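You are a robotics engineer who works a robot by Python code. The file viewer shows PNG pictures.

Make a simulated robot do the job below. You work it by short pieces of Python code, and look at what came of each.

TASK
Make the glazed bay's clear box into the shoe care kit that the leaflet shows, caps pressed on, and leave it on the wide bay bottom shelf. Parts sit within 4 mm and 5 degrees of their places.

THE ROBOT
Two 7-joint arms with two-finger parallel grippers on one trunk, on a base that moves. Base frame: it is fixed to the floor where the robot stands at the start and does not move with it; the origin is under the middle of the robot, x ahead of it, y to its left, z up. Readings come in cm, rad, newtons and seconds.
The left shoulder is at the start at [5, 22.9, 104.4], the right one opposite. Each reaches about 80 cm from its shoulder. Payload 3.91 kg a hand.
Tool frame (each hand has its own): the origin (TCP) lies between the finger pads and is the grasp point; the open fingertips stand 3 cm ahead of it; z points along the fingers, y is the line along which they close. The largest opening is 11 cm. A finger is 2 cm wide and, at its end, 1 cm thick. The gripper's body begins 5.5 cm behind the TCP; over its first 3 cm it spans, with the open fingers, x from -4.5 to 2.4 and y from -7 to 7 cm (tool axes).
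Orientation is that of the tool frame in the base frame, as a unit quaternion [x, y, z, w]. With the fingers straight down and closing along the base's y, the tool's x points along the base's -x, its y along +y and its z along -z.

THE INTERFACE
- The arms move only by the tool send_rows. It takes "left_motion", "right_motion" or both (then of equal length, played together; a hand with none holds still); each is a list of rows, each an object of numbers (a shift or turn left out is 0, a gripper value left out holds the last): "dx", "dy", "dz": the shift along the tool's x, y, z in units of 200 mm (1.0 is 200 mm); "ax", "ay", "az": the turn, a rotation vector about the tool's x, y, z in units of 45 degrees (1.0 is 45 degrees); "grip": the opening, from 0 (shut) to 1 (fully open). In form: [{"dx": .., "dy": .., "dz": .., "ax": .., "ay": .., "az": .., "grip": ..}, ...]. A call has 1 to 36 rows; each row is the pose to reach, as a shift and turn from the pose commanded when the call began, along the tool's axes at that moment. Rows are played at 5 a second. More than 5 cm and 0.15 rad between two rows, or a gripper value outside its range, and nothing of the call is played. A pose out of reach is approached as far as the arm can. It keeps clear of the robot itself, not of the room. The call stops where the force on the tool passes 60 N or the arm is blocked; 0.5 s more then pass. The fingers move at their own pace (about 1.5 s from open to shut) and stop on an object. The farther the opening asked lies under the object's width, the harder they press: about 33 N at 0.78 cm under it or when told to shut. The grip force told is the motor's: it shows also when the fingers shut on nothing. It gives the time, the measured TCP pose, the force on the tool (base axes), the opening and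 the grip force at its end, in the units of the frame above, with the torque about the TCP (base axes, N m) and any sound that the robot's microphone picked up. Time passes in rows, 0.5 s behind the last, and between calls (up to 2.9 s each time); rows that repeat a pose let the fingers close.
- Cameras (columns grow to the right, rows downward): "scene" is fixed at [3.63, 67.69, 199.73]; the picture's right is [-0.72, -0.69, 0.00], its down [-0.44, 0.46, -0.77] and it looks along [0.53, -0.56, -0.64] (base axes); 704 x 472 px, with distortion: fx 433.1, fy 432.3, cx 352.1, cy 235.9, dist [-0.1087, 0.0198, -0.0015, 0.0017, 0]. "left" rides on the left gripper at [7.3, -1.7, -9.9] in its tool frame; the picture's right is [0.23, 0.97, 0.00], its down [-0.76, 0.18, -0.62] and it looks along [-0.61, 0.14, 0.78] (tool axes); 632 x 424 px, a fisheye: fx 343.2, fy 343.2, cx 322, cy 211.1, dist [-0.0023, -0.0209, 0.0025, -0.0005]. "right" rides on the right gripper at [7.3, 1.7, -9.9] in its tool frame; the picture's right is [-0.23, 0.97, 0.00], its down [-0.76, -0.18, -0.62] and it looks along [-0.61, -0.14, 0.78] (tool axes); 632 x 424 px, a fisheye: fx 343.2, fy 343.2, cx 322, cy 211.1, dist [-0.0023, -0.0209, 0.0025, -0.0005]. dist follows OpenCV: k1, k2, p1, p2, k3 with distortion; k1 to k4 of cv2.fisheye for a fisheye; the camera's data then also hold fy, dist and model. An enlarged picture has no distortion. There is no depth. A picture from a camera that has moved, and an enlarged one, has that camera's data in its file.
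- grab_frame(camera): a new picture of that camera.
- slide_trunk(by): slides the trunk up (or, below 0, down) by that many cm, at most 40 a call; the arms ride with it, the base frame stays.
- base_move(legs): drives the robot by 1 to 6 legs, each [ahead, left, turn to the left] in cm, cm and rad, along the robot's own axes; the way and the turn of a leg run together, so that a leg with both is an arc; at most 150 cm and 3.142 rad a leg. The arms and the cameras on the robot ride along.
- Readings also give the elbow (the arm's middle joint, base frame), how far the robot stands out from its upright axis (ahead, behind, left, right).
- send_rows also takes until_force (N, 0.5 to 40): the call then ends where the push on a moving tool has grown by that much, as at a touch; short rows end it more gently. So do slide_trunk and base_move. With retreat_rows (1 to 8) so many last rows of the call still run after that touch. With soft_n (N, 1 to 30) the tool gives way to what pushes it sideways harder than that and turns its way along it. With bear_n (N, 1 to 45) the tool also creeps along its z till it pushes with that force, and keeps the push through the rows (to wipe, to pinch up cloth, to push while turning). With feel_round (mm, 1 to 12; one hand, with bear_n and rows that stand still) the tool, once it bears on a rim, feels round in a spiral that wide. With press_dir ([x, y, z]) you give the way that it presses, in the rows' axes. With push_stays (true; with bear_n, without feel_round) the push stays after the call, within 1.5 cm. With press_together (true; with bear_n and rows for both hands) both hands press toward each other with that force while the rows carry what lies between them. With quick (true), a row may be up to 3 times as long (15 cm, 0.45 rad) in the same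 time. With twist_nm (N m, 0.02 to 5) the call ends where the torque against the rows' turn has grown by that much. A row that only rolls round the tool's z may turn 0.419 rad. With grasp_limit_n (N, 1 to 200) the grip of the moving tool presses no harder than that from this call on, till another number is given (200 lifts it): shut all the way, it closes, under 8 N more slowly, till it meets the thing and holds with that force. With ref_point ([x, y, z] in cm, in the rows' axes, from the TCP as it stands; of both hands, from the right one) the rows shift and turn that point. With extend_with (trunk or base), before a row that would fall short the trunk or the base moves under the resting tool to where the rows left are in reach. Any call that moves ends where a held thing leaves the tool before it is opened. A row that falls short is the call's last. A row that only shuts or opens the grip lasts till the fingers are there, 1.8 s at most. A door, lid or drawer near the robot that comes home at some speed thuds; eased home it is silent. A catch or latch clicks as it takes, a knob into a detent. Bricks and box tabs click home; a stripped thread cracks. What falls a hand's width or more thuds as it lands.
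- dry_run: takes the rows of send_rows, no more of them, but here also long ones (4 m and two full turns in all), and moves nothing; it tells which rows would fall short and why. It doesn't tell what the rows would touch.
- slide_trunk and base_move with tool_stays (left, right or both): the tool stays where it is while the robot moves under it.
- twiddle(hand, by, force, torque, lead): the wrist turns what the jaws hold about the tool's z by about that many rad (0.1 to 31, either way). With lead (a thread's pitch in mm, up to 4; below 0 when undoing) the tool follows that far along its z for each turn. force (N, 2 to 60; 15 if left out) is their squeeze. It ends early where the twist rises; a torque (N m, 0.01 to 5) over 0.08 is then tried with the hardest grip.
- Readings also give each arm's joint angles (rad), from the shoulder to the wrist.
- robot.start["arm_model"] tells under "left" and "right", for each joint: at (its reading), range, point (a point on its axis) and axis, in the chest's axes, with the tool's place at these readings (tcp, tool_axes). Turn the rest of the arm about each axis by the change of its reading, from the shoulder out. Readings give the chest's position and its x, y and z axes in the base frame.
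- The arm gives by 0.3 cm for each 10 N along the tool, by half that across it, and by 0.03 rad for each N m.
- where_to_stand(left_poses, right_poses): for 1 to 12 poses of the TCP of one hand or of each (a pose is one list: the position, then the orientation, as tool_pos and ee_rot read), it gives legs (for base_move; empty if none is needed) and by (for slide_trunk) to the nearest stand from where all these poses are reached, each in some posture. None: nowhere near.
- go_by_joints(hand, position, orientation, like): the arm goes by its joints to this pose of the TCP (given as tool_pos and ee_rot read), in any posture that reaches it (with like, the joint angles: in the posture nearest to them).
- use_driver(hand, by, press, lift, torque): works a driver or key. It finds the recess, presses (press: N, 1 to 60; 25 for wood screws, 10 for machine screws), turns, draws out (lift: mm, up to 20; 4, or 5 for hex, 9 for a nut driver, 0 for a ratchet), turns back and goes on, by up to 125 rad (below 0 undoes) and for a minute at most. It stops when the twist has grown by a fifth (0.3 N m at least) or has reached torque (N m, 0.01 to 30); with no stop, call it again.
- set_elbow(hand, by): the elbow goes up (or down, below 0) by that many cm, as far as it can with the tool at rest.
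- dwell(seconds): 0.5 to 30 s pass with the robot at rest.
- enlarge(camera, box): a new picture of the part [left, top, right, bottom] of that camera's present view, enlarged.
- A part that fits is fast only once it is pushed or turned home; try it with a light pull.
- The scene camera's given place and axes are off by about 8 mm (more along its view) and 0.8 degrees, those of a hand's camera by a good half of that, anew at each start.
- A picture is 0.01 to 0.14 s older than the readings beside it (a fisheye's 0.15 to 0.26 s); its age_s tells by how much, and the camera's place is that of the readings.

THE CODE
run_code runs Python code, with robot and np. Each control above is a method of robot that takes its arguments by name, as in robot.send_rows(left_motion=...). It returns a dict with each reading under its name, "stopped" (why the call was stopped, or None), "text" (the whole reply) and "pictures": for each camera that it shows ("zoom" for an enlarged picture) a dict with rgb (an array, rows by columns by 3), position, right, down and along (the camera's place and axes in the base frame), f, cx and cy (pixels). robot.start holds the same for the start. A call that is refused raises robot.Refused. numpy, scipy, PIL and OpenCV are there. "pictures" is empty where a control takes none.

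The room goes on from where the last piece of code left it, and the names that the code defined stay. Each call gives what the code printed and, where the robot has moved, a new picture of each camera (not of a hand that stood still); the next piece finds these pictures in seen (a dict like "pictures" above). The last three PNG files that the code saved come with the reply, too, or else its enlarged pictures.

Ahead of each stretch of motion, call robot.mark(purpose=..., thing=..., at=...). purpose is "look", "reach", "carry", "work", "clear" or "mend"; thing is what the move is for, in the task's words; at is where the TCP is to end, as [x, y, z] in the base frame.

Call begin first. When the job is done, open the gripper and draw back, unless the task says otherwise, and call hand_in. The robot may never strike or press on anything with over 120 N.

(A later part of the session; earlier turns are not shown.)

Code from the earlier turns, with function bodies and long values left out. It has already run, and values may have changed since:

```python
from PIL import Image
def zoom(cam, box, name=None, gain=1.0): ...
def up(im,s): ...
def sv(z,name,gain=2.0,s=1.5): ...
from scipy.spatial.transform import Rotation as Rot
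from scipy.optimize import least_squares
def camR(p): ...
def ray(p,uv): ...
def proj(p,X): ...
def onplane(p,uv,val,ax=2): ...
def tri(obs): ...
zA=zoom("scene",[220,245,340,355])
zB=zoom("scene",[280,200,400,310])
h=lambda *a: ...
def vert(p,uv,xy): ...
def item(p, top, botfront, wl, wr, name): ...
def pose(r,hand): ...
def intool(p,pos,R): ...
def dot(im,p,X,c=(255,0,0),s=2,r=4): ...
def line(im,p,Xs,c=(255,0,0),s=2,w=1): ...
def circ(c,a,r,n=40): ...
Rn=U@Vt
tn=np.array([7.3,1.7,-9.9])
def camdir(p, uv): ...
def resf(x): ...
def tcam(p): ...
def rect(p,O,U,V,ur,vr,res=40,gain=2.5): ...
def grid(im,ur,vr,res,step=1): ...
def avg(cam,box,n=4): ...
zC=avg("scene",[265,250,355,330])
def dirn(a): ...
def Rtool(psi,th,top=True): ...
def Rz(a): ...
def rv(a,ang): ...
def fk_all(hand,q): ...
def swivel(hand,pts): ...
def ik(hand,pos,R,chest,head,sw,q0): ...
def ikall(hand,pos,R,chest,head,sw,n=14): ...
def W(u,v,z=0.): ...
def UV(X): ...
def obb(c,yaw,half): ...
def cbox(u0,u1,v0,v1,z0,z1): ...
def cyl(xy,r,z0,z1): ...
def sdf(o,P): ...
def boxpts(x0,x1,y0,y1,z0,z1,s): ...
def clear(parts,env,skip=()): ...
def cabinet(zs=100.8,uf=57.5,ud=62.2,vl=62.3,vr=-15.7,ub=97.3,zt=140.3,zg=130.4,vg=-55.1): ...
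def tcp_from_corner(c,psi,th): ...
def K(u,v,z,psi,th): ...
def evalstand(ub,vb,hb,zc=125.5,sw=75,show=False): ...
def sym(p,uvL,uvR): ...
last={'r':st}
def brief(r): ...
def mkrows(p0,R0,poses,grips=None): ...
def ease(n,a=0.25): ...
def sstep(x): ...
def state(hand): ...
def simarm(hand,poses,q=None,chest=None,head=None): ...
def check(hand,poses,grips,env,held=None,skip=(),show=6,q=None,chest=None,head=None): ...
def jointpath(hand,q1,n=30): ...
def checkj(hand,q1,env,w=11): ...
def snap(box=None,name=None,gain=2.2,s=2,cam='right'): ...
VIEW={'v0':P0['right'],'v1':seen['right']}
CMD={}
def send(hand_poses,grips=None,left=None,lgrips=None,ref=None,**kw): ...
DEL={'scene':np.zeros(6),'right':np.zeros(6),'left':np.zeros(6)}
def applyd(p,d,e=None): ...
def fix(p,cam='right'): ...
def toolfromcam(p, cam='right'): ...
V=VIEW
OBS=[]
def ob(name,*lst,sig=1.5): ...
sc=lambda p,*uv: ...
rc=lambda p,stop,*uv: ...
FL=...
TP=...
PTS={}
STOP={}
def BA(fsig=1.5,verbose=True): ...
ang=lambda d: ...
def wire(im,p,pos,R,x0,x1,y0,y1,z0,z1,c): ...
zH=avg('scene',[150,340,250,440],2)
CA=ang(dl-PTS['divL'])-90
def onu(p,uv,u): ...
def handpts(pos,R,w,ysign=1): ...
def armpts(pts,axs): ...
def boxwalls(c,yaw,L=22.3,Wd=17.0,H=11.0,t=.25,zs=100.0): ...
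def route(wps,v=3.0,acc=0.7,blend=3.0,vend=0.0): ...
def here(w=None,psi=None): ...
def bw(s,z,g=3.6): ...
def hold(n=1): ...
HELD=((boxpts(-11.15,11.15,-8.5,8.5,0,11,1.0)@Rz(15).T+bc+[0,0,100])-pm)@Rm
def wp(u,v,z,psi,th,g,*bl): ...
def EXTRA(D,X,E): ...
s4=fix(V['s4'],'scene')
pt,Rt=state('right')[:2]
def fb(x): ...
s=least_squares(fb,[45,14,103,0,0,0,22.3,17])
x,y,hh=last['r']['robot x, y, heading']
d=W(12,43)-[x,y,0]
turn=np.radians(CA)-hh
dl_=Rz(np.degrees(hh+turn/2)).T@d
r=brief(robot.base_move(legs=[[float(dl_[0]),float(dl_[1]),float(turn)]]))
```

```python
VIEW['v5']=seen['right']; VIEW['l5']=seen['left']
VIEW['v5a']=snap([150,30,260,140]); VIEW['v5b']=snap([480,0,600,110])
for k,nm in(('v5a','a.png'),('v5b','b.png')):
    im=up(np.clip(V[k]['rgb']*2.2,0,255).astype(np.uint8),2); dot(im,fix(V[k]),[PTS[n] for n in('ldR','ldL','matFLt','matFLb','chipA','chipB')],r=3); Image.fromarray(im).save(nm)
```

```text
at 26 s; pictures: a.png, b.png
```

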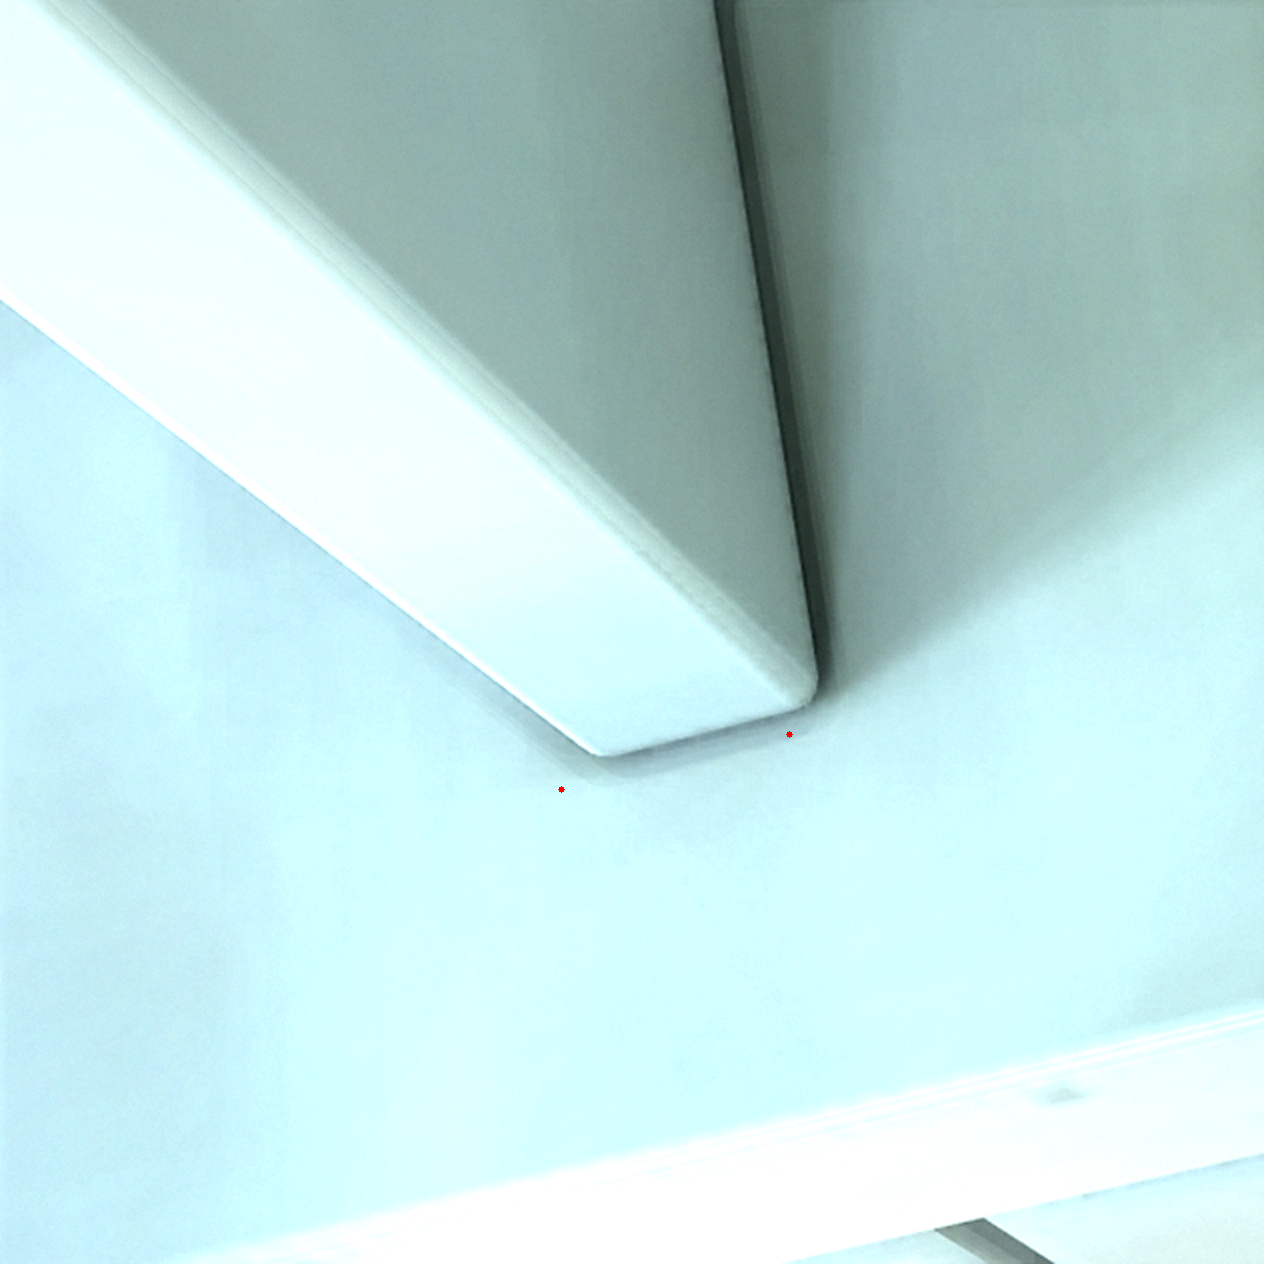

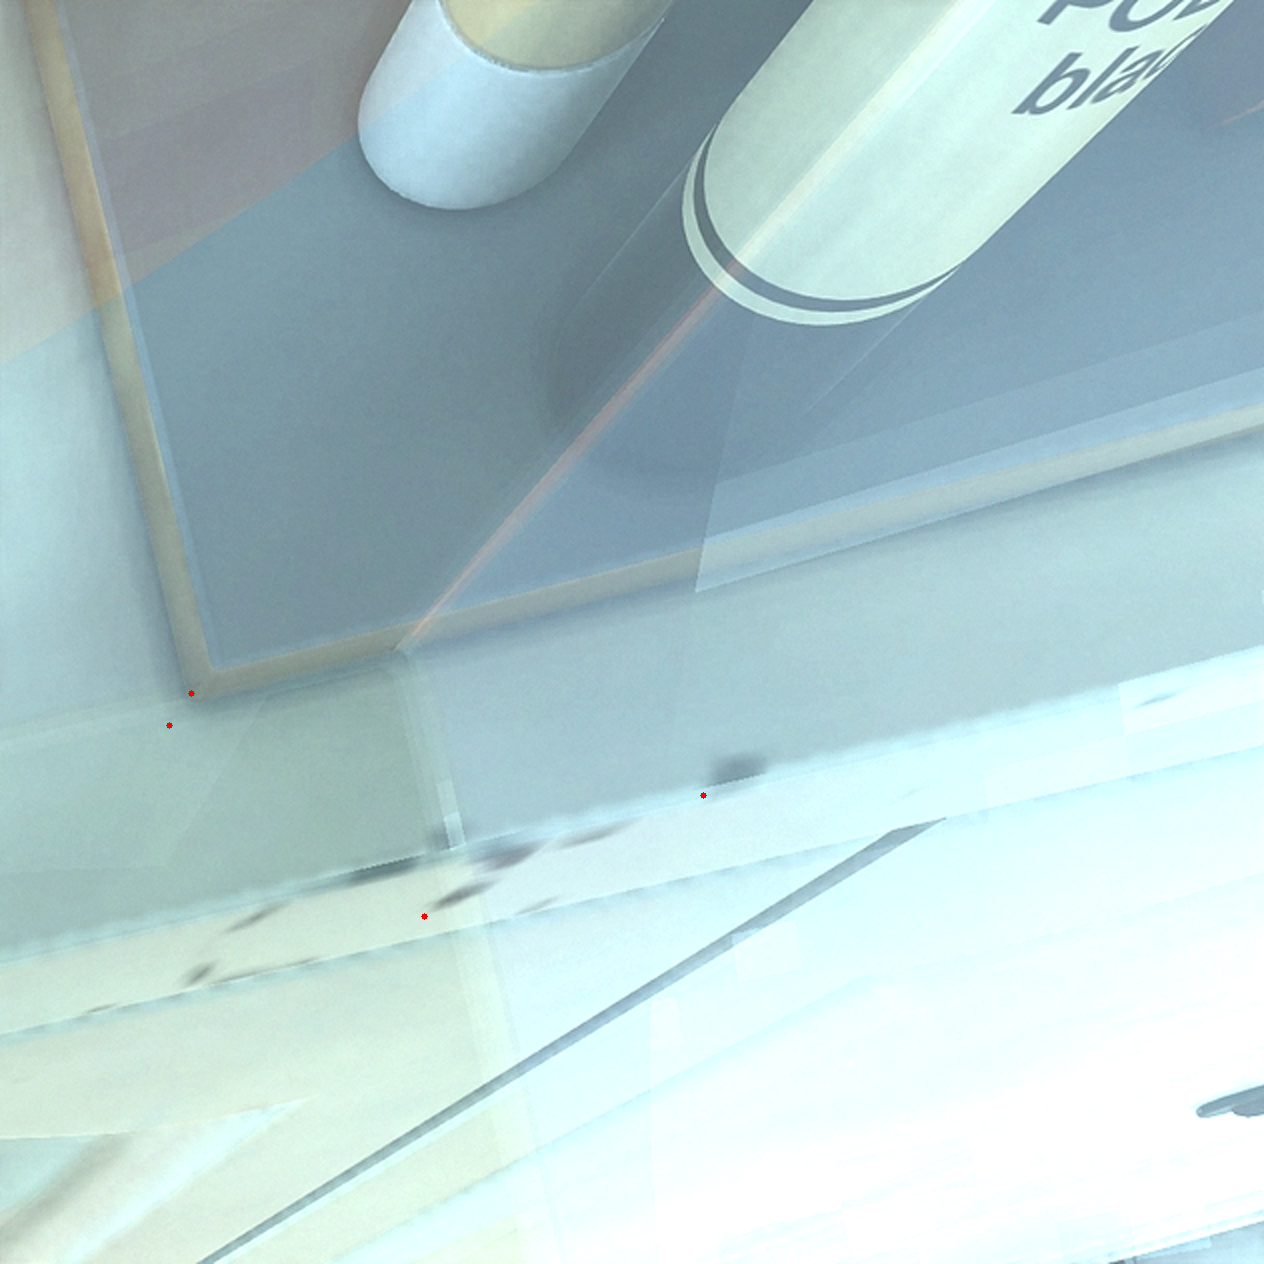

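```python
ob('matFLt',rc(V['v5b'],5,214,671),sig=1); ob('matFLb',rc(V['v5b'],5,194,702)); ob('chipA',rc(V['v5b'],5,463,896),sig=2); ob('chipB',rc(V['v5b'],5,739,771),sig=2)
ob('ldR',rc(V['v5a'],5,822,701),sig=2); ob('ldL',rc(V['v5a'],5,597,759),sig=2)
EPOCH={0:0,1:1,2:1,3:1,4:1,'L0':0}; CUR=2; EP={}
TP[3]=(TP[3][0],TP[3][1],'L0',TP[3][3],TP[3][4]); TP[4]=(TP[4][0],TP[4][1],'L0',TP[4][3],TP[4][4])
PIV=np.array([60,20,0.])
def epx(t,R,e):   # R rows = camera axes
    Q=Rz(np.degrees(e[2])); return Q@(t-PIV)+PIV+[e[0],e[1],0],R@Q.T
def BA(fsig=1.5,verbose=False):
    names=sorted({o[0] for o in OBS}); stops=sorted({o[3] for o in OBS if o[3] is not None}|{t[2] for t in TP},key=str); eps=sorted({EPOCH.setdefault(s,CUR) for s in stops}-{CUR})
    for nme in names:
        if nme not in PTS:
            A=np.zeros((3,3));b=np.zeros(3)
            for o in OBS:
                if o[0]==nme:
                    q=fix(o[1],o[2]); d=o[4]@camR(q); M=np.eye(3)-np.outer(d,d); A+=M; b+=M@q['position']
            PTS[nme]=np.linalg.solve(A+1e-9*np.eye(3),b)
    x0=np.r_[DEL['scene'],DEL['right'],DEL['left'],.06,.98,2.95,np.concatenate([STOP.get(s,np.zeros(6)) for s in stops]),np.concatenate([EP.get(e,np.zeros(3)) for e in eps]),np.concatenate([PTS[k] for k in names])]
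    def un(x):
        D={'scene':x[:6],'right':x[6:12],'left':x[12:18]}; g=x[18:21]; E={s:x[21+6*i:27+6*i] for i,s in enumerate(stops)}; o=21+6*len(stops)
        Q={e:x[o+3*i:o+3*i+3] for i,e in enumerate(eps)}; o+=3*len(eps); Q[CUR]=np.zeros(3)
        return D,g,E,Q,{k:x[o+3*i:o+3*i+3] for i,k in enumerate(names)}
    FLd=[[camdir(p,uv) for uv in uvs] for p,uvs,*_ in FL]
    def f(x,split=False):
        D,g,E,Q,X=un(x); r=[]; cache={}
        for nme,p,cam,stop,cd,sg in OBS:
            if (cam,stop) not in cache:
                q=applyd(p,D[cam],E.get(stop)); t,R=q['position'],camR(q)
                if stop is not None: t,R=epx(t,R,Q[EPOCH[stop]])
                cache[(cam,stop)]=(R,t)
            R,t=cache[(cam,stop)]; c=R@(X[nme]-t); r.append((c[:2]/c[2]-cd[:2]/cd[2])/sg)
        r=np.concatenate(r); R=Rot.from_rotvec(D['right'][:3]).as_matrix()@Rn; t=tn+Rn.T@D['right'][3:]; r2=[]
        for (p,uvs,sd,kind,w),cds in zip(FL,FLd):
            P=np.array([{'tip':0,'+x':g[1],'-x':-g[1]}[kind],sd*(w/2+g[0]),g[2]]); d=[1,0,0] if kind=='tip' else [0,0,1]
            nn=np.cross(P-t,d); nn/=np.linalg.norm(nn)
            for cd in cds: r2.append((cd@R)@nn*1376/fsig)
        r3=[]
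        for p,(tp,tR),stop,P,uv in TP:
            Xw=epx(tp+tR@np.array(P,float)+E[stop][3:],np.eye(3),Q[EPOCH[stop]])[0]; r3.append((proj(applyd(p,D['scene']),Xw)-uv)/2.0)
        pr_=np.r_[D['scene']/([.012]*3+[1.]*3),D['right']/([.007]*3+[.5]*3),D['left']/([.007]*3+[.5]*3),(g-[.04,.97,2.97])/.05,np.concatenate([E[s]/([.0013]*3+[.07]*3) for s in stops]),np.concatenate([Q[e]/[.5,.5,.005] for e in eps])]
        ex=np.array(EXTRA(D,X,E))
        if split: return r,np.array(r2),np.concatenate(r3),ex
        return np.r_[r,r2,np.concatenate(r3),pr_,ex]
    s=least_squares(f,x0,loss='soft_l1',f_scale=2,x_scale='jac',max_nfev=25); D,g,E,Q,X=un(s.x); DEL.update(D); STOP.update(E); PTS.update(X); EP.update(Q)
    sd=np.sqrt(np.diag(np.linalg.inv(s.jac.T@s.jac)))
    for i,k in enumerate(D): print(k,np.degrees(D[k][:3]).round(2),D[k][3:].round(2),'+-',np.degrees(sd[6*i:6*i+3]).round(2),sd[6*i+3:6*i+6].round(2))
    print('right cam in tool',tn+Rn.T@D['right'][3:],'g',g,'epochs',{e:(Q[e][:2].round(2),np.degrees(Q[e][2]).round(2)) for e in eps})
    r,r2,r3,ex=f(s.x,True); print('rms %.2f'%r.std(),np.abs(r2).max().round(1),r3.round(1),ex.round(1))
    for o,e in zip(OBS,r.reshape(-1,2)):
        if np.abs(e).max()>2: print('  big',o[0],o[2],o[3],e.round(1))
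    if verbose:
        for k in E: print('stop',k,np.degrees(E[k][:3]).round(2),E[k][3:].round(2))
BA(verbose=True)
CA=ang(PTS['ldR']-PTS['divL'])-90; RC=Rz(CA); print(CA)
for k in('ldR','divL','matFLt','matFRt','chipA'): print(k,UV(PTS[k]).round(2))
```

```text
scene [ 0.53 -0.19 -0.27] [-0.22 -0.18 -0.93] +- [0.18 0.19 0.14] [0.43 0.45 0.26]
right [-0.15  0.22  0.87] [0.16 0.03 0.93] +- [0.1  0.09 0.08] [0.02 0.04 0.06]
left [ 0. -0.  0.] [-0.  0. -0.] +- [0.4 0.4 0.4] [0.5 0.5 0.5]
right cam in tool [ 6.676  1.72  -9.195] g [0.066 0.985 2.945] epochs {0: (array([ 0.25, -0.08]), np.float64(0.15)), 1: (array([ 0.11, -0.41]), np.float64(-0.0))}
rms 0.41 1.9 [ 0.6  1.   0.9 -0.7  0.6  0.2  0.4 -0.2 -0.7 -0.5] [ 0.   0.3  0.3  0.2  0.3 -0.1]
stop 0 [-0.01 -0.04 -0.01] [ 0.03 -0.01  0.02]
stop 1 [-0.07  0.03  0.01] [-0.03 -0.07 -0.01]
stop 2 [ 0.03  0.03 -0.01] [-0.    0.04 -0.  ]
stop 4 [-0.02 -0.01  0.01] [0.04 0.01 0.01]
stop 5 [ 0.01  0.   -0.01] [-0.01  0.01 -0.01]
stop L0 [-0. -0.  0.] [-0.02  0.01 -0.01]
-6.004969422208646
ldR [ 61.42  64.24 100.03]
divL [ 61.42 -13.94 100.01]
matFLt [ 60.78  38.87 100.74]
matFRt [ 60.78  -6.91 100.74]
chipA [57.31 34.58 98.29]
at 26 s; pictures: none, as the robot has not moved
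```

```python
def mkenv():
    E=cabinet(zs=100.0,uf=57.5,ud=61.4,vl=64.2,vr=-13.95,ub=96.5,zt=139.7,zg=129.5,vg=-53)
    for k in('door','hinge','gside','gshelf','handles'): E.pop(k)
    E['mat']=cbox(60.78,92.7,-6.9,38.87,100,100.75); return E
ENV=mkenv()
# re-measure the parts with the calibrated scene camera
Z=100.74; fA,fB,fC=fix(zA,'scene'),fix(zB,'scene'),fix(zC,'scene')
I={}
I['black']=item(fA,(803,490),(843,793),(787,755),(892,745),'black')
I['cream']=item(fA,(666,434),(712,729),(660,695),(759,682),'cream')
I['white']=item(fA,(543,362),(597,661),(540,625),(648,610),'white')
I['brush1']=item(fA,(375,258),(438,541),(389,512),(482,500),'brush1')
I['brush2']=item(fA,(357,135),(418,413),(370,385),(459,373),'brush2')
I['green']=item(fB,(58,368),(112,706),(57,675),(165,662),'green')
I['blue']=item(fB,(782,503),(783,841),(725,795),(841,795),'blue')
I['yellow']=item(fB,(1093,415),(1077,690),(1039,655),(1119,660),'yellow')
I['teal']=item(fB,(503,311),(523,595),(480,565),(563,562),'teal')
I['red']=item(fB,(718,323),(722,611),(682,578),(765,578),'red')
I['brown']=item(fB,(434,166),(458,455),(416,425),(500,420),'brown')
I['purple']=item(fB,(630,64),(640,324),(604,298),(676,296),'purple')
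I['capw']=item(fB,(617,592),(619,672),(574,640),(663,638),'capw')
I['capk']=item(fB,(606,440),(609,515),(567,485),(651,483),'capk')
I['capb']=item(fB,(248,477),(253,555),(211,525),(295,520),'capb')
STR={}
for nm,p,bot,tf,tb in [('L1',fA,(1250,510),(1247,368),(813,95)),('C3',fA,(1075,562),(1069,432),(797,183)),('C2',fA,(992,615),(985,487),(713,229)),('C1',fA,(908,668),(897,540),(627,276)),('L2',fB,(950,668),(955,520),(667,207))]:
    a=onplane(p,h(*bot),Z); t=vert(p,h(*tf),a); b=onplane(p,h(*tb),t[2]); d=b-t; STR[nm]=((t+b)/2,ang(d))
    print(nm,UV(t),UV(b),'len %.2f'%np.linalg.norm(d),'ang %.1f'%(ang(d)-CA))
for k,(c,D,Hh) in I.items(): print(k,UV([*c,0])[:2].round(2),end='; ')
KIND={'black':'bottle','white':'bottle','brown':'bottle','cream':'cream','teal':'cream','red':'cream','brush1':'brush','brush2':'brush','green':'can','blue':'can','yellow':'lace','purple':'lace','capw':'cap','capk':'cap','capb':'cap'}
SHAPE={'bottle':[(1.8,0,10.9),(1.3,10.9,12.2),(1.0,12.2,13.1)],'cream':[(1.62,0,12.9)],'brush':[(1.6,0,2.8),(.9,2.8,12.8)],'can':[(2.0,0,14.6)],'lace':[(1.5,0,12.3)],'cap':[(1.62,0,2.6)]}
POS={k:np.array([*I[k][0],Z]) for k in I}
def partsenv(excl=()):
    E={}
    for k,c in POS.items():
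        if k in excl: continue
        for i,(r_,z0,z1) in enumerate(SHAPE[KIND[k]]): E[k+str(i)]=cyl(c,r_,c[2]+z0,c[2]+z1)
    for k,v in STR.items():
        if k in excl: continue
        c,a=v[:2]; z0=v[2] if len(v)>2 else Z; L,Hh=(21.5,7.2) if k[0]=='L' else (16,6.7)
        E[k]=obb([c[0],c[1],z0+Hh/2],a,[L/2,.15,Hh/2])
    return E
wps=[here(0),wp(56,56.6,109.8,0,42,0,4),wp(67.62,56.6,109.0,0,42,0,1.5),wp(67.62,56.6,107.75,0,42,0)]
PR,GR=route(wps,v=2.2,acc=.5)
sim=check('right',PR,GR,{**ENV,**partsenv()},held=HELD,show=9)
```

```text
black c [66.639 24.981] D 3.46 top [ 66.585  24.903 113.902] H 13.16
cream c [71.802 26.402] D 3.30 top [ 71.701  26.238 113.656] H 12.92
white c [77.079 27.246] D 3.65 top [ 76.964  27.04  113.73 ] H 12.99
brush1 c [85.237 27.974] D 3.21 top [ 85.158  27.814 113.364] H 12.62
brush2 c [90.711 24.848] D 3.18 top [ 90.629  24.683 113.29 ] H 12.55
green c [89.059 15.945] D 3.96 top [ 88.951  15.769 115.66 ] H 14.92
blue c [66.14   3.253] D 4.14 top [ 66.092   3.206 115.326] H 14.59
yellow c [62.757 -9.301] D 2.97 top [ 62.812  -9.259 113.146] H 12.41
teal c [81.725  1.519] D 3.17 top [ 81.714   1.506 113.644] H 12.90
red c [75.494 -3.157] D 3.16 top [ 75.424  -3.228 113.801] H 13.06
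brown c [89.465 -2.174] D 3.34 top [ 89.45   -2.192 114.065] H 13.33
purple c [ 89.687 -12.764] D 2.99 top [ 89.671 -12.781 113.036] H 12.30
capw c [76.158  1.771] D 3.33 top [ 76.109   1.717 103.289] H 2.55
capk c [82.514 -3.917] D 3.29 top [ 82.494  -3.939 103.215] H 2.47
capb c [91.055  7.273] D 3.22 top [ 90.932   7.097 103.351] H 2.61
L1 [ 62.686  14.645 108.137] [ 83.778  18.082 108.137] len 21.37 ang 9.3
C3 [ 64.821  20.738 107.519] [ 80.854  20.873 107.519] len 16.03 ang 0.5
C2 [ 64.805  24.303 107.403] [ 80.975  24.449 107.403] len 16.17 ang 0.5
C1 [ 64.862  27.87  107.404] [ 80.993  28.068 107.404] len 16.13 ang 0.7
L2 [ 66.285   1.204 108.371] [ 87.112  -2.302 108.371] len 21.12 ang -9.6
black [63.66 31.82]; cream [68.65 33.77]; white [73.81 35.16]; brush1 [81.84 36.74]; brush2 [87.61 34.2 ]; green [86.9  25.17]; blue [65.44 10.15]; yellow [63.39 -2.68]; teal [81.12 10.06]; red [75.41  4.76]; brown [89.2  7.2]; purple [90.53 -3.31]; capw [75.56  9.73]; capk [82.47  4.74]; capb [89.79 16.76]; right n 15 err 0.00 sw [122, 122, 121, 120, 119] 119 jm [0.9  0.16 0.62 0.67 0.94 0.49 0.88] qend [ 1.86 -0.25 -1.95  1.24 -1.92  1.2   1.63]
   [(-0.2, 'held', 'shelf', 14), (0.84, 'held', 'mat', 12), (1.5, 'body', 'divL', 9), (2.76, 'held', 'white0', 9), (3.28, 'held', 'white1', 9), (3.44, 'held', 'brush10', 13), (3.64, 'held', 'white2', 8), (4.14, 'held', 'brush11', 13), (4.32, 'held', 'cream0', 6)]
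at 26 s; pictures: none, as the robot has not moved
```

```python
wps[-1][2]=107.82
PR,GR=route(wps,v=2.2,acc=.5)
r=send(PR,GR)
VIEW['v6']=snap(); VIEW['v6a']=snap([330,0,631,280],'a.png',2.4)
```

```text
t 29.0 stop:None
  right [71.93, 49.51, 110.83] [0.931, -0.049, 0.36, 0.021] F [-0.7, 0.4, 1.1] T [0.14, -0.17, -0.01] w 0.25 g 32.9 elbow [48.65, 23.99, 132.79] sw 119 q [1.848, -0.244, -1.929, 1.234, -1.936, 1.222, 1.623]
  >> right joints allow a turn about the tool's z of: [1.745, -4.538]
  off aim [0.02 0.16 0.11] [-0.25 -0.27 -0.1 ]
at 29 s; pictures: scene, right, a.png
```

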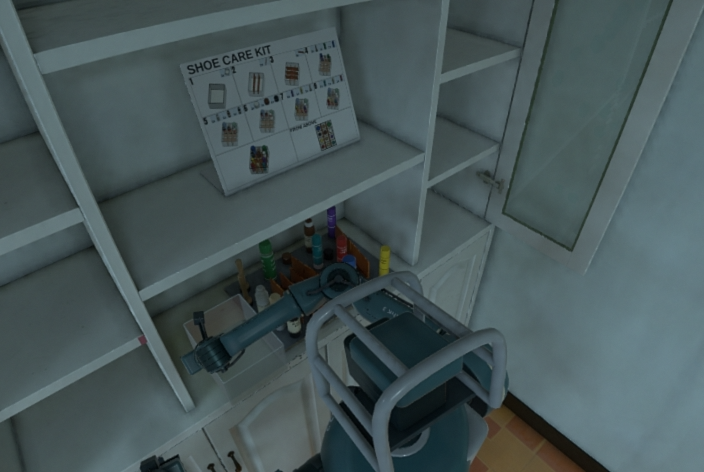

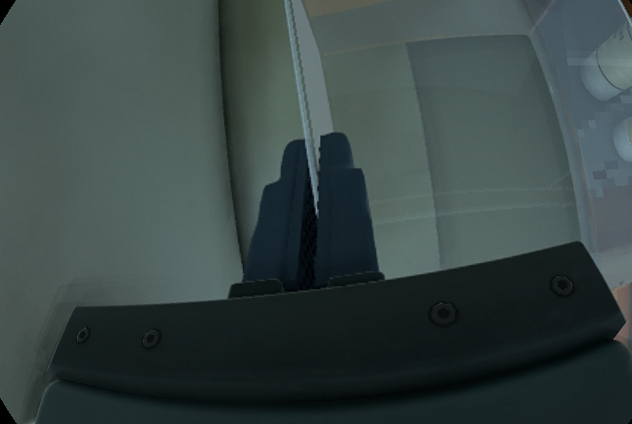

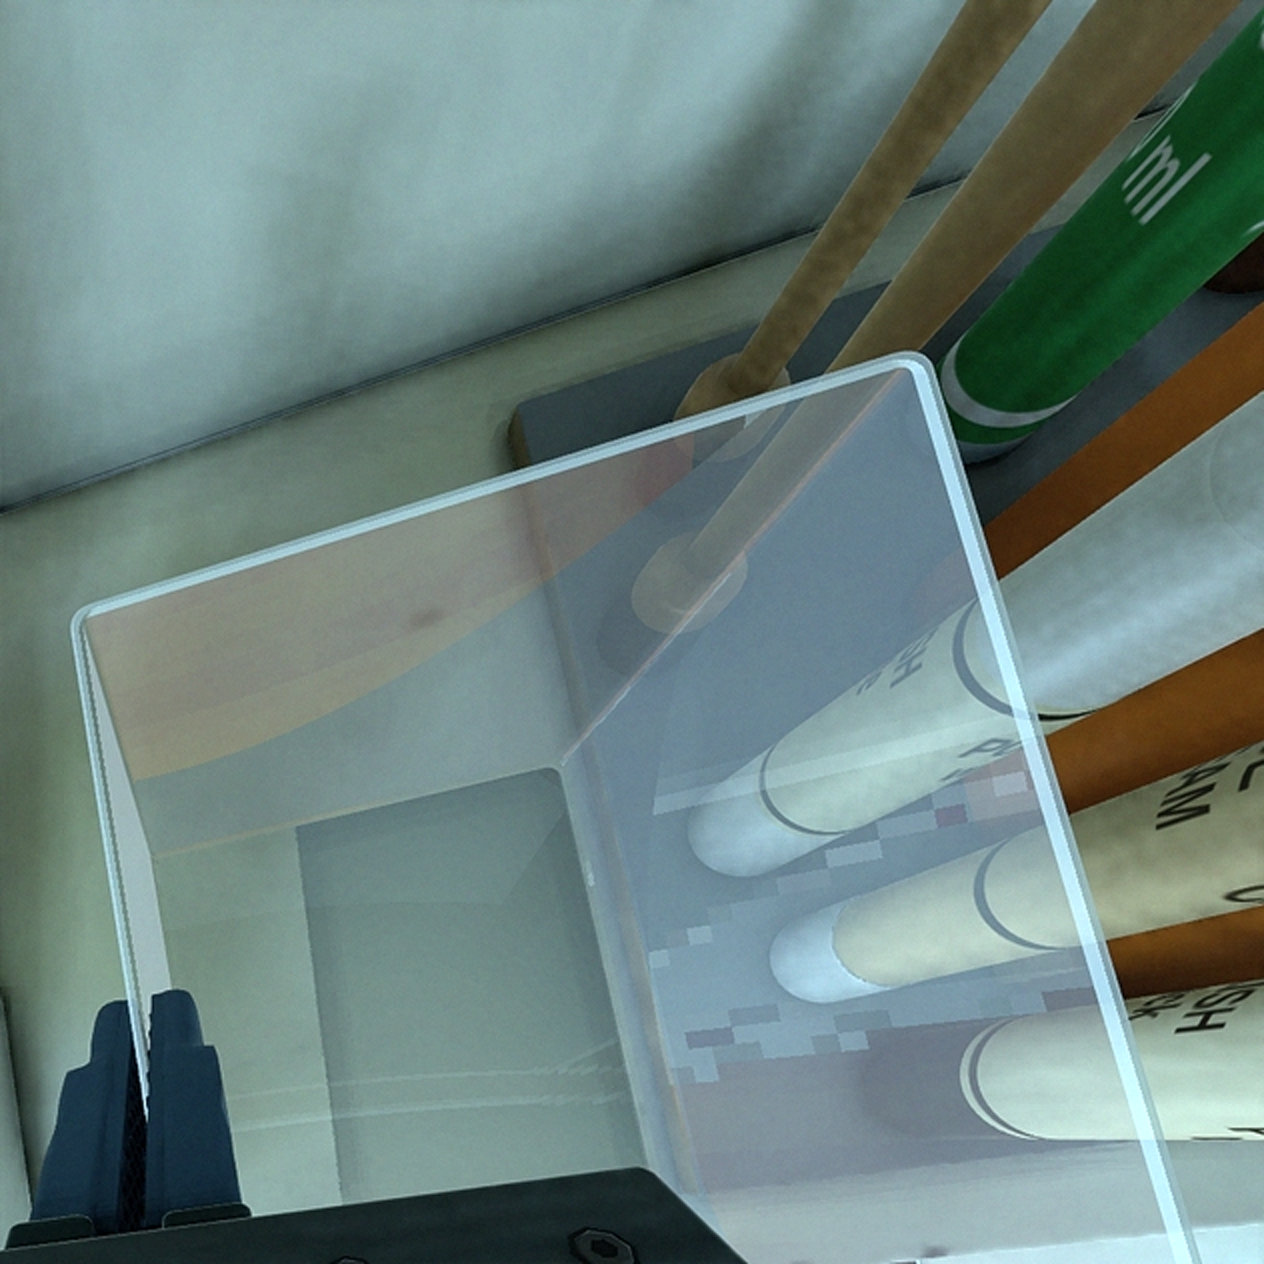

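```python
BOX={'c':W(66.7,48.42),'yaw':CA}
def boxenv(): return boxwalls(BOX['c'],BOX['yaw'],L=22.4,Wd=16.9)
def BP(a,b,z=0.): return BOX['c']*[1,1,0]+Rz(BOX['yaw'])@[a,b,0]+[0,0,z]
def staticclear(c,psi,th,w,env,sw=95):
    p,R=tcp_from_corner(c,psi,th); _,_,q,chest,hd_=state('right')
    q,e,pts,axs,s=ik('right',p,R,chest,hd_,sw,np.array([1.6,.5,-1.6,1.2,-1.8,1.0,0]))
    parts=handpts(p,R,w); parts.update(armpts(pts,axs)); cl=clear(parts,env); return (cl[0] if cl else (9,'','')) if e<.1 else (-9,'reach','')
for nm,ex in(('L1',()),('L2',('L1',))):
    c,a=STR[nm]
    for s in(-2.7,2.7):
        for th in(25,30,35,40):
            d=1.7; pe={**ENV,**partsenv(ex+(nm,))}
            A=staticclear(np.array([c[0],c[1],Z+7.2-d])+dirn(a)*s,a,th,2.2,pe)
            e2={**ENV,**boxenv(),**partsenv(('L1','L2'))}
            Bh=staticclear(BP(s,2.73,111.5+7.2-d),CA,th,.3,e2); Bl=staticclear(BP(s,2.73,100.25+7.2-d),CA,th,1.6,e2)
            print(nm,s,th,A,Bh,Bl)
for nm,ex,slot in(('C3',('L1','L2'),5.4),('C2',('L1','L2','C3'),0),('C1',('L1','L2','C3','C2'),-5.4)):
    c,a=STR[nm]
    for th,d,s in((0,1.3,1),(10,1.3,1),(35,1.7,0),(40,1.6,0),(43,1.5,.5),(46,1.4,1)):
        pe={**ENV,**partsenv(ex+(nm,))}
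        A=staticclear(np.array([c[0],c[1],Z+6.7-d])+dirn(a)*s,a,th,2.2,pe)
        e2={**ENV,**boxenv(),**partsenv(ex+(nm,))}
        Bh=staticclear(BP(slot,s,111.4+6.7-d),CA+90,th,.3,e2); Bl=staticclear(BP(slot,s,100.25+7.2-d),CA+90,th,1.6,e2)
        print(nm,s,th,A,Bh,Bl)
```

```text
L1 -2.7 25 (-1.14, 'body', 'blue0') (1.6, 'wrist', 'upper') (1.79, 'body', 'wF')
L1 -2.7 30 (-1.75, 'body', 'blue0') (3.52, 'wrist', 'upper') (1.02, 'body', 'wF')
L1 -2.7 35 (-1.83, 'body', 'blue0') (3.87, 'cam', 'upper') (0.26, 'body', 'wF')
L1 -2.7 40 (-1.83, 'body', 'blue0') (3.99, 'cam', 'upper') (-0.08, 'body', 'wF')
L1 2.7 25 (1.53, 'finger', 'C3') (-1.07, 'wrist', 'upper') (1.86, 'body', 'wL')
L1 2.7 30 (1.54, 'finger', 'C3') (-0.13, 'wrist', 'upper') (1.41, 'body', 'wL')
L1 2.7 35 (1.08, 'body', 'blue0') (0.98, 'wrist', 'upper') (0.91, 'body', 'wL')
L1 2.7 40 (0.02, 'body', 'blue0') (2.84, 'wrist', 'upper') (0.36, 'body', 'wL')
L2 -2.7 25 (0.8, 'finger', 'red0') (1.6, 'wrist', 'upper') (1.79, 'body', 'wF')
L2 -2.7 30 (0.81, 'finger', 'red0') (3.52, 'wrist', 'upper') (1.02, 'body', 'wF')
L2 -2.7 35 (0.84, 'finger', 'red0') (3.87, 'cam', 'upper') (0.26, 'body', 'wF')
L2 -2.7 40 (0.67, 'body', 'blue0') (3.99, 'cam', 'upper') (-0.08, 'body', 'wF')
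L2 2.7 25 (-0.29, 'body', 'red0') (-1.07, 'wrist', 'upper') (1.86, 'body', 'wL')
L2 2.7 30 (-0.74, 'body', 'red0') (-0.13, 'wrist', 'upper') (1.41, 'body', 'wL')
L2 2.7 35 (-0.85, 'body', 'red0') (0.98, 'wrist', 'upper') (0.91, 'body', 'wL')
L2 2.7 40 (-0.91, 'body', 'red0') (2.84, 'wrist', 'upper') (0.36, 'body', 'wL')
C3 1 0 (1.32, 'finger', 'C2') (-9, 'reach', '') (-9, 'reach', '')
C3 1 10 (1.32, 'finger', 'C2') (-9, 'reach', '') (3.25, 'finger', 'wB')
C3 0 35 (0.97, 'finger', 'C2') (0.53, 'wrist', 'upper') (0.21, 'body', 'wR')
C3 0 40 (0.94, 'finger', 'C2') (1.45, 'wrist', 'upper') (-0.03, 'body', 'wR')
C3 0.5 43 (0.95, 'finger', 'C2') (2.03, 'wrist', 'upper') (-0.05, 'body', 'wR')
C3 1 46 (0.95, 'finger', 'C2') (2.68, 'wrist', 'upper') (-0.09, 'body', 'wR')
C2 1 0 (1.35, 'finger', 'C1') (-2.5, 'fore', 'upper') (3.58, 'cam', 'divL')
C2 1 10 (1.34, 'finger', 'C1') (-2.34, 'fore', 'upper') (5.22, 'body', 'wR')
C2 0 35 (0.98, 'finger', 'C1') (0.69, 'wrist', 'upper') (0.21, 'body', 'wR')
C2 0 40 (0.54, 'body', 'black2') (1.6, 'wrist', 'upper') (-0.03, 'body', 'wR')
C2 0.5 43 (0.46, 'body', 'black2') (2.16, 'wrist', 'upper') (-0.05, 'body', 'wR')
C2 1 46 (0.39, 'body', 'black1') (2.76, 'wrist', 'upper') (-0.09, 'body', 'wR')
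C1 1 0 (0.8, 'body', 'white2') (-2.49, 'fore', 'upper') (3.25, 'finger', 'wF')
C1 1 10 (0.86, 'body', 'white2') (-2.33, 'fore', 'upper') (3.25, 'finger', 'wF')
C1 0 35 (-0.92, 'body', 'cream0') (1.31, 'fore', 'upper') (0.21, 'body', 'wR')
C1 0 40 (-0.86, 'body', 'cream0') (2.31, 'fore', 'upper') (-0.03, 'body', 'wR')
C1 0.5 43 (-1.01, 'body', 'cream0') (2.76, 'wrist', 'upper') (-0.05, 'body', 'wR')
C1 1 46 (-1.16, 'body', 'cream0') (3.23, 'wrist', 'upper') (-0.09, 'body', 'wR')
at 29 s; pictures: none, as the robot has not moved
```

```python
def fullenv(excl=()): return {**ENV,**boxenv(),**partsenv(excl)}
def SP(nm,s,z,th,g,*bl):
    c,a=STR[nm][:2]; return [*(np.array([c[0],c[1],0])+dirn(a)*s+[0,0,z]),a,th,g,*bl]
c0=here(2.6)
wps=[c0,wp(65.5,56.6,112.8,0,42,2.6,3),wp(65,48,116.3,2,40,2.6,6),wp(72,24,116.3,8,36,2.4,6),SP('L1',1.5,112.0,35,2.2)]
PR,GR=route(wps,v=3.2)
PR=hold(1)+PR; GR=[2.6]+GR
sim=check('right',PR,GR,fullenv(),show=8)
print(robot.dry_run(right_motion=mkrows(*CMD['right'],PR,GR))['text'])
```

```text
right n 23 err 0.00 sw [118, 118, 116, 110, 104, 102] 102 jm [0.93 0.16 0.64 0.77 0.93 0.71 1.38] qend [ 1.92  0.84 -1.91  1.55 -1.68  0.97  0.62]
   [(0.87, 'body', 'wL', 0), (0.99, 'finger', 'wL', 3), (1.5, 'body', 'divL', 0), (1.5, 'wrist', 'upper', 15), (2.42, 'fore', 'upper', 15), (2.54, 'body', 'blue0', 22), (2.66, 'finger', 'cream0', 12), (2.81, 'flange', 'upper', 15)]
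every row is in reach
at 29 s; pictures: scene
```

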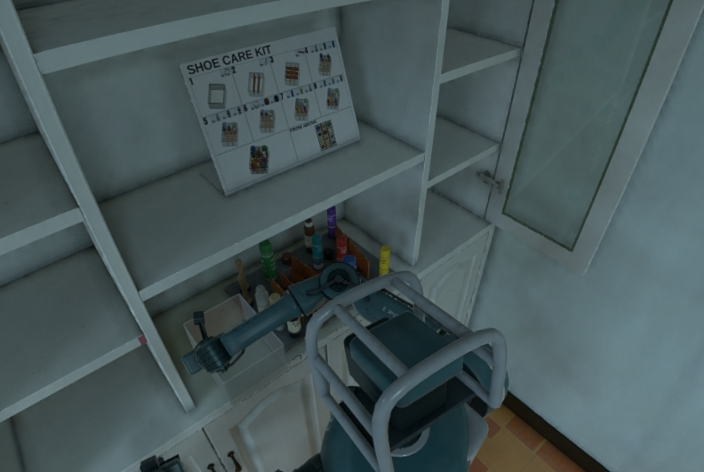

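```python
def mark(purpose,thing,p): robot.mark(purpose=purpose,thing=thing,at=[round(float(x),1) for x in p])
mark("clear","clear box",CMD['right'][0]); send(PR[:1],GR[:1])
g=SP('L1',2.7,Z+5.6,35,2.2)
mark("reach","long divider strip",tcp_from_corner(g[:3],g[3],g[4])[0]); r=send(PR[1:],GR[1:])
VIEW['v7']=snap(); VIEW['v7a']=snap([170,0,470,300],'a.png',2.4)
VIEW['s7']=avg('scene',[175,285,295,395],3); sv(VIEW['s7'],'b.png',2.4,2)
```

```text
t 29.8 stop:None
  right [71.8, 49.57, 110.62] [0.933, -0.046, 0.356, 0.016] F [-0.7, 0.5, -0.7] T [-0.01, -0.01, 0.0] w 2.58 g 0.0 elbow [48.84, 23.53, 132.56] sw 118 q [1.845, -0.237, -1.929, 1.241, -1.936, 1.211, 1.618]
  >> right joints allow a turn about the tool's z of: [1.745, -4.538]
  off aim [-0.11  0.22 -0.1 ] [0.19 0.22 0.42]
t 34.7 stop:None
  right [75.12, 8.81, 114.91] [0.954, 0.03, 0.299, -0.01] F [0.5, 0.0, 0.9] T [0.0, -0.06, -0.02] w 2.22 g 0.0 elbow [37.76, -5.79, 132.83] sw 103 q [1.936, 0.826, -1.937, 1.545, -1.66, 0.963, 0.614]
  >> right joints allow a turn about the tool's z of: [2.269, -3.491]
  off aim [-0.02  0.16 -0.12] [0.05 0.2  0.37]
at 35 s; pictures: scene, right, a.png, b.png
```

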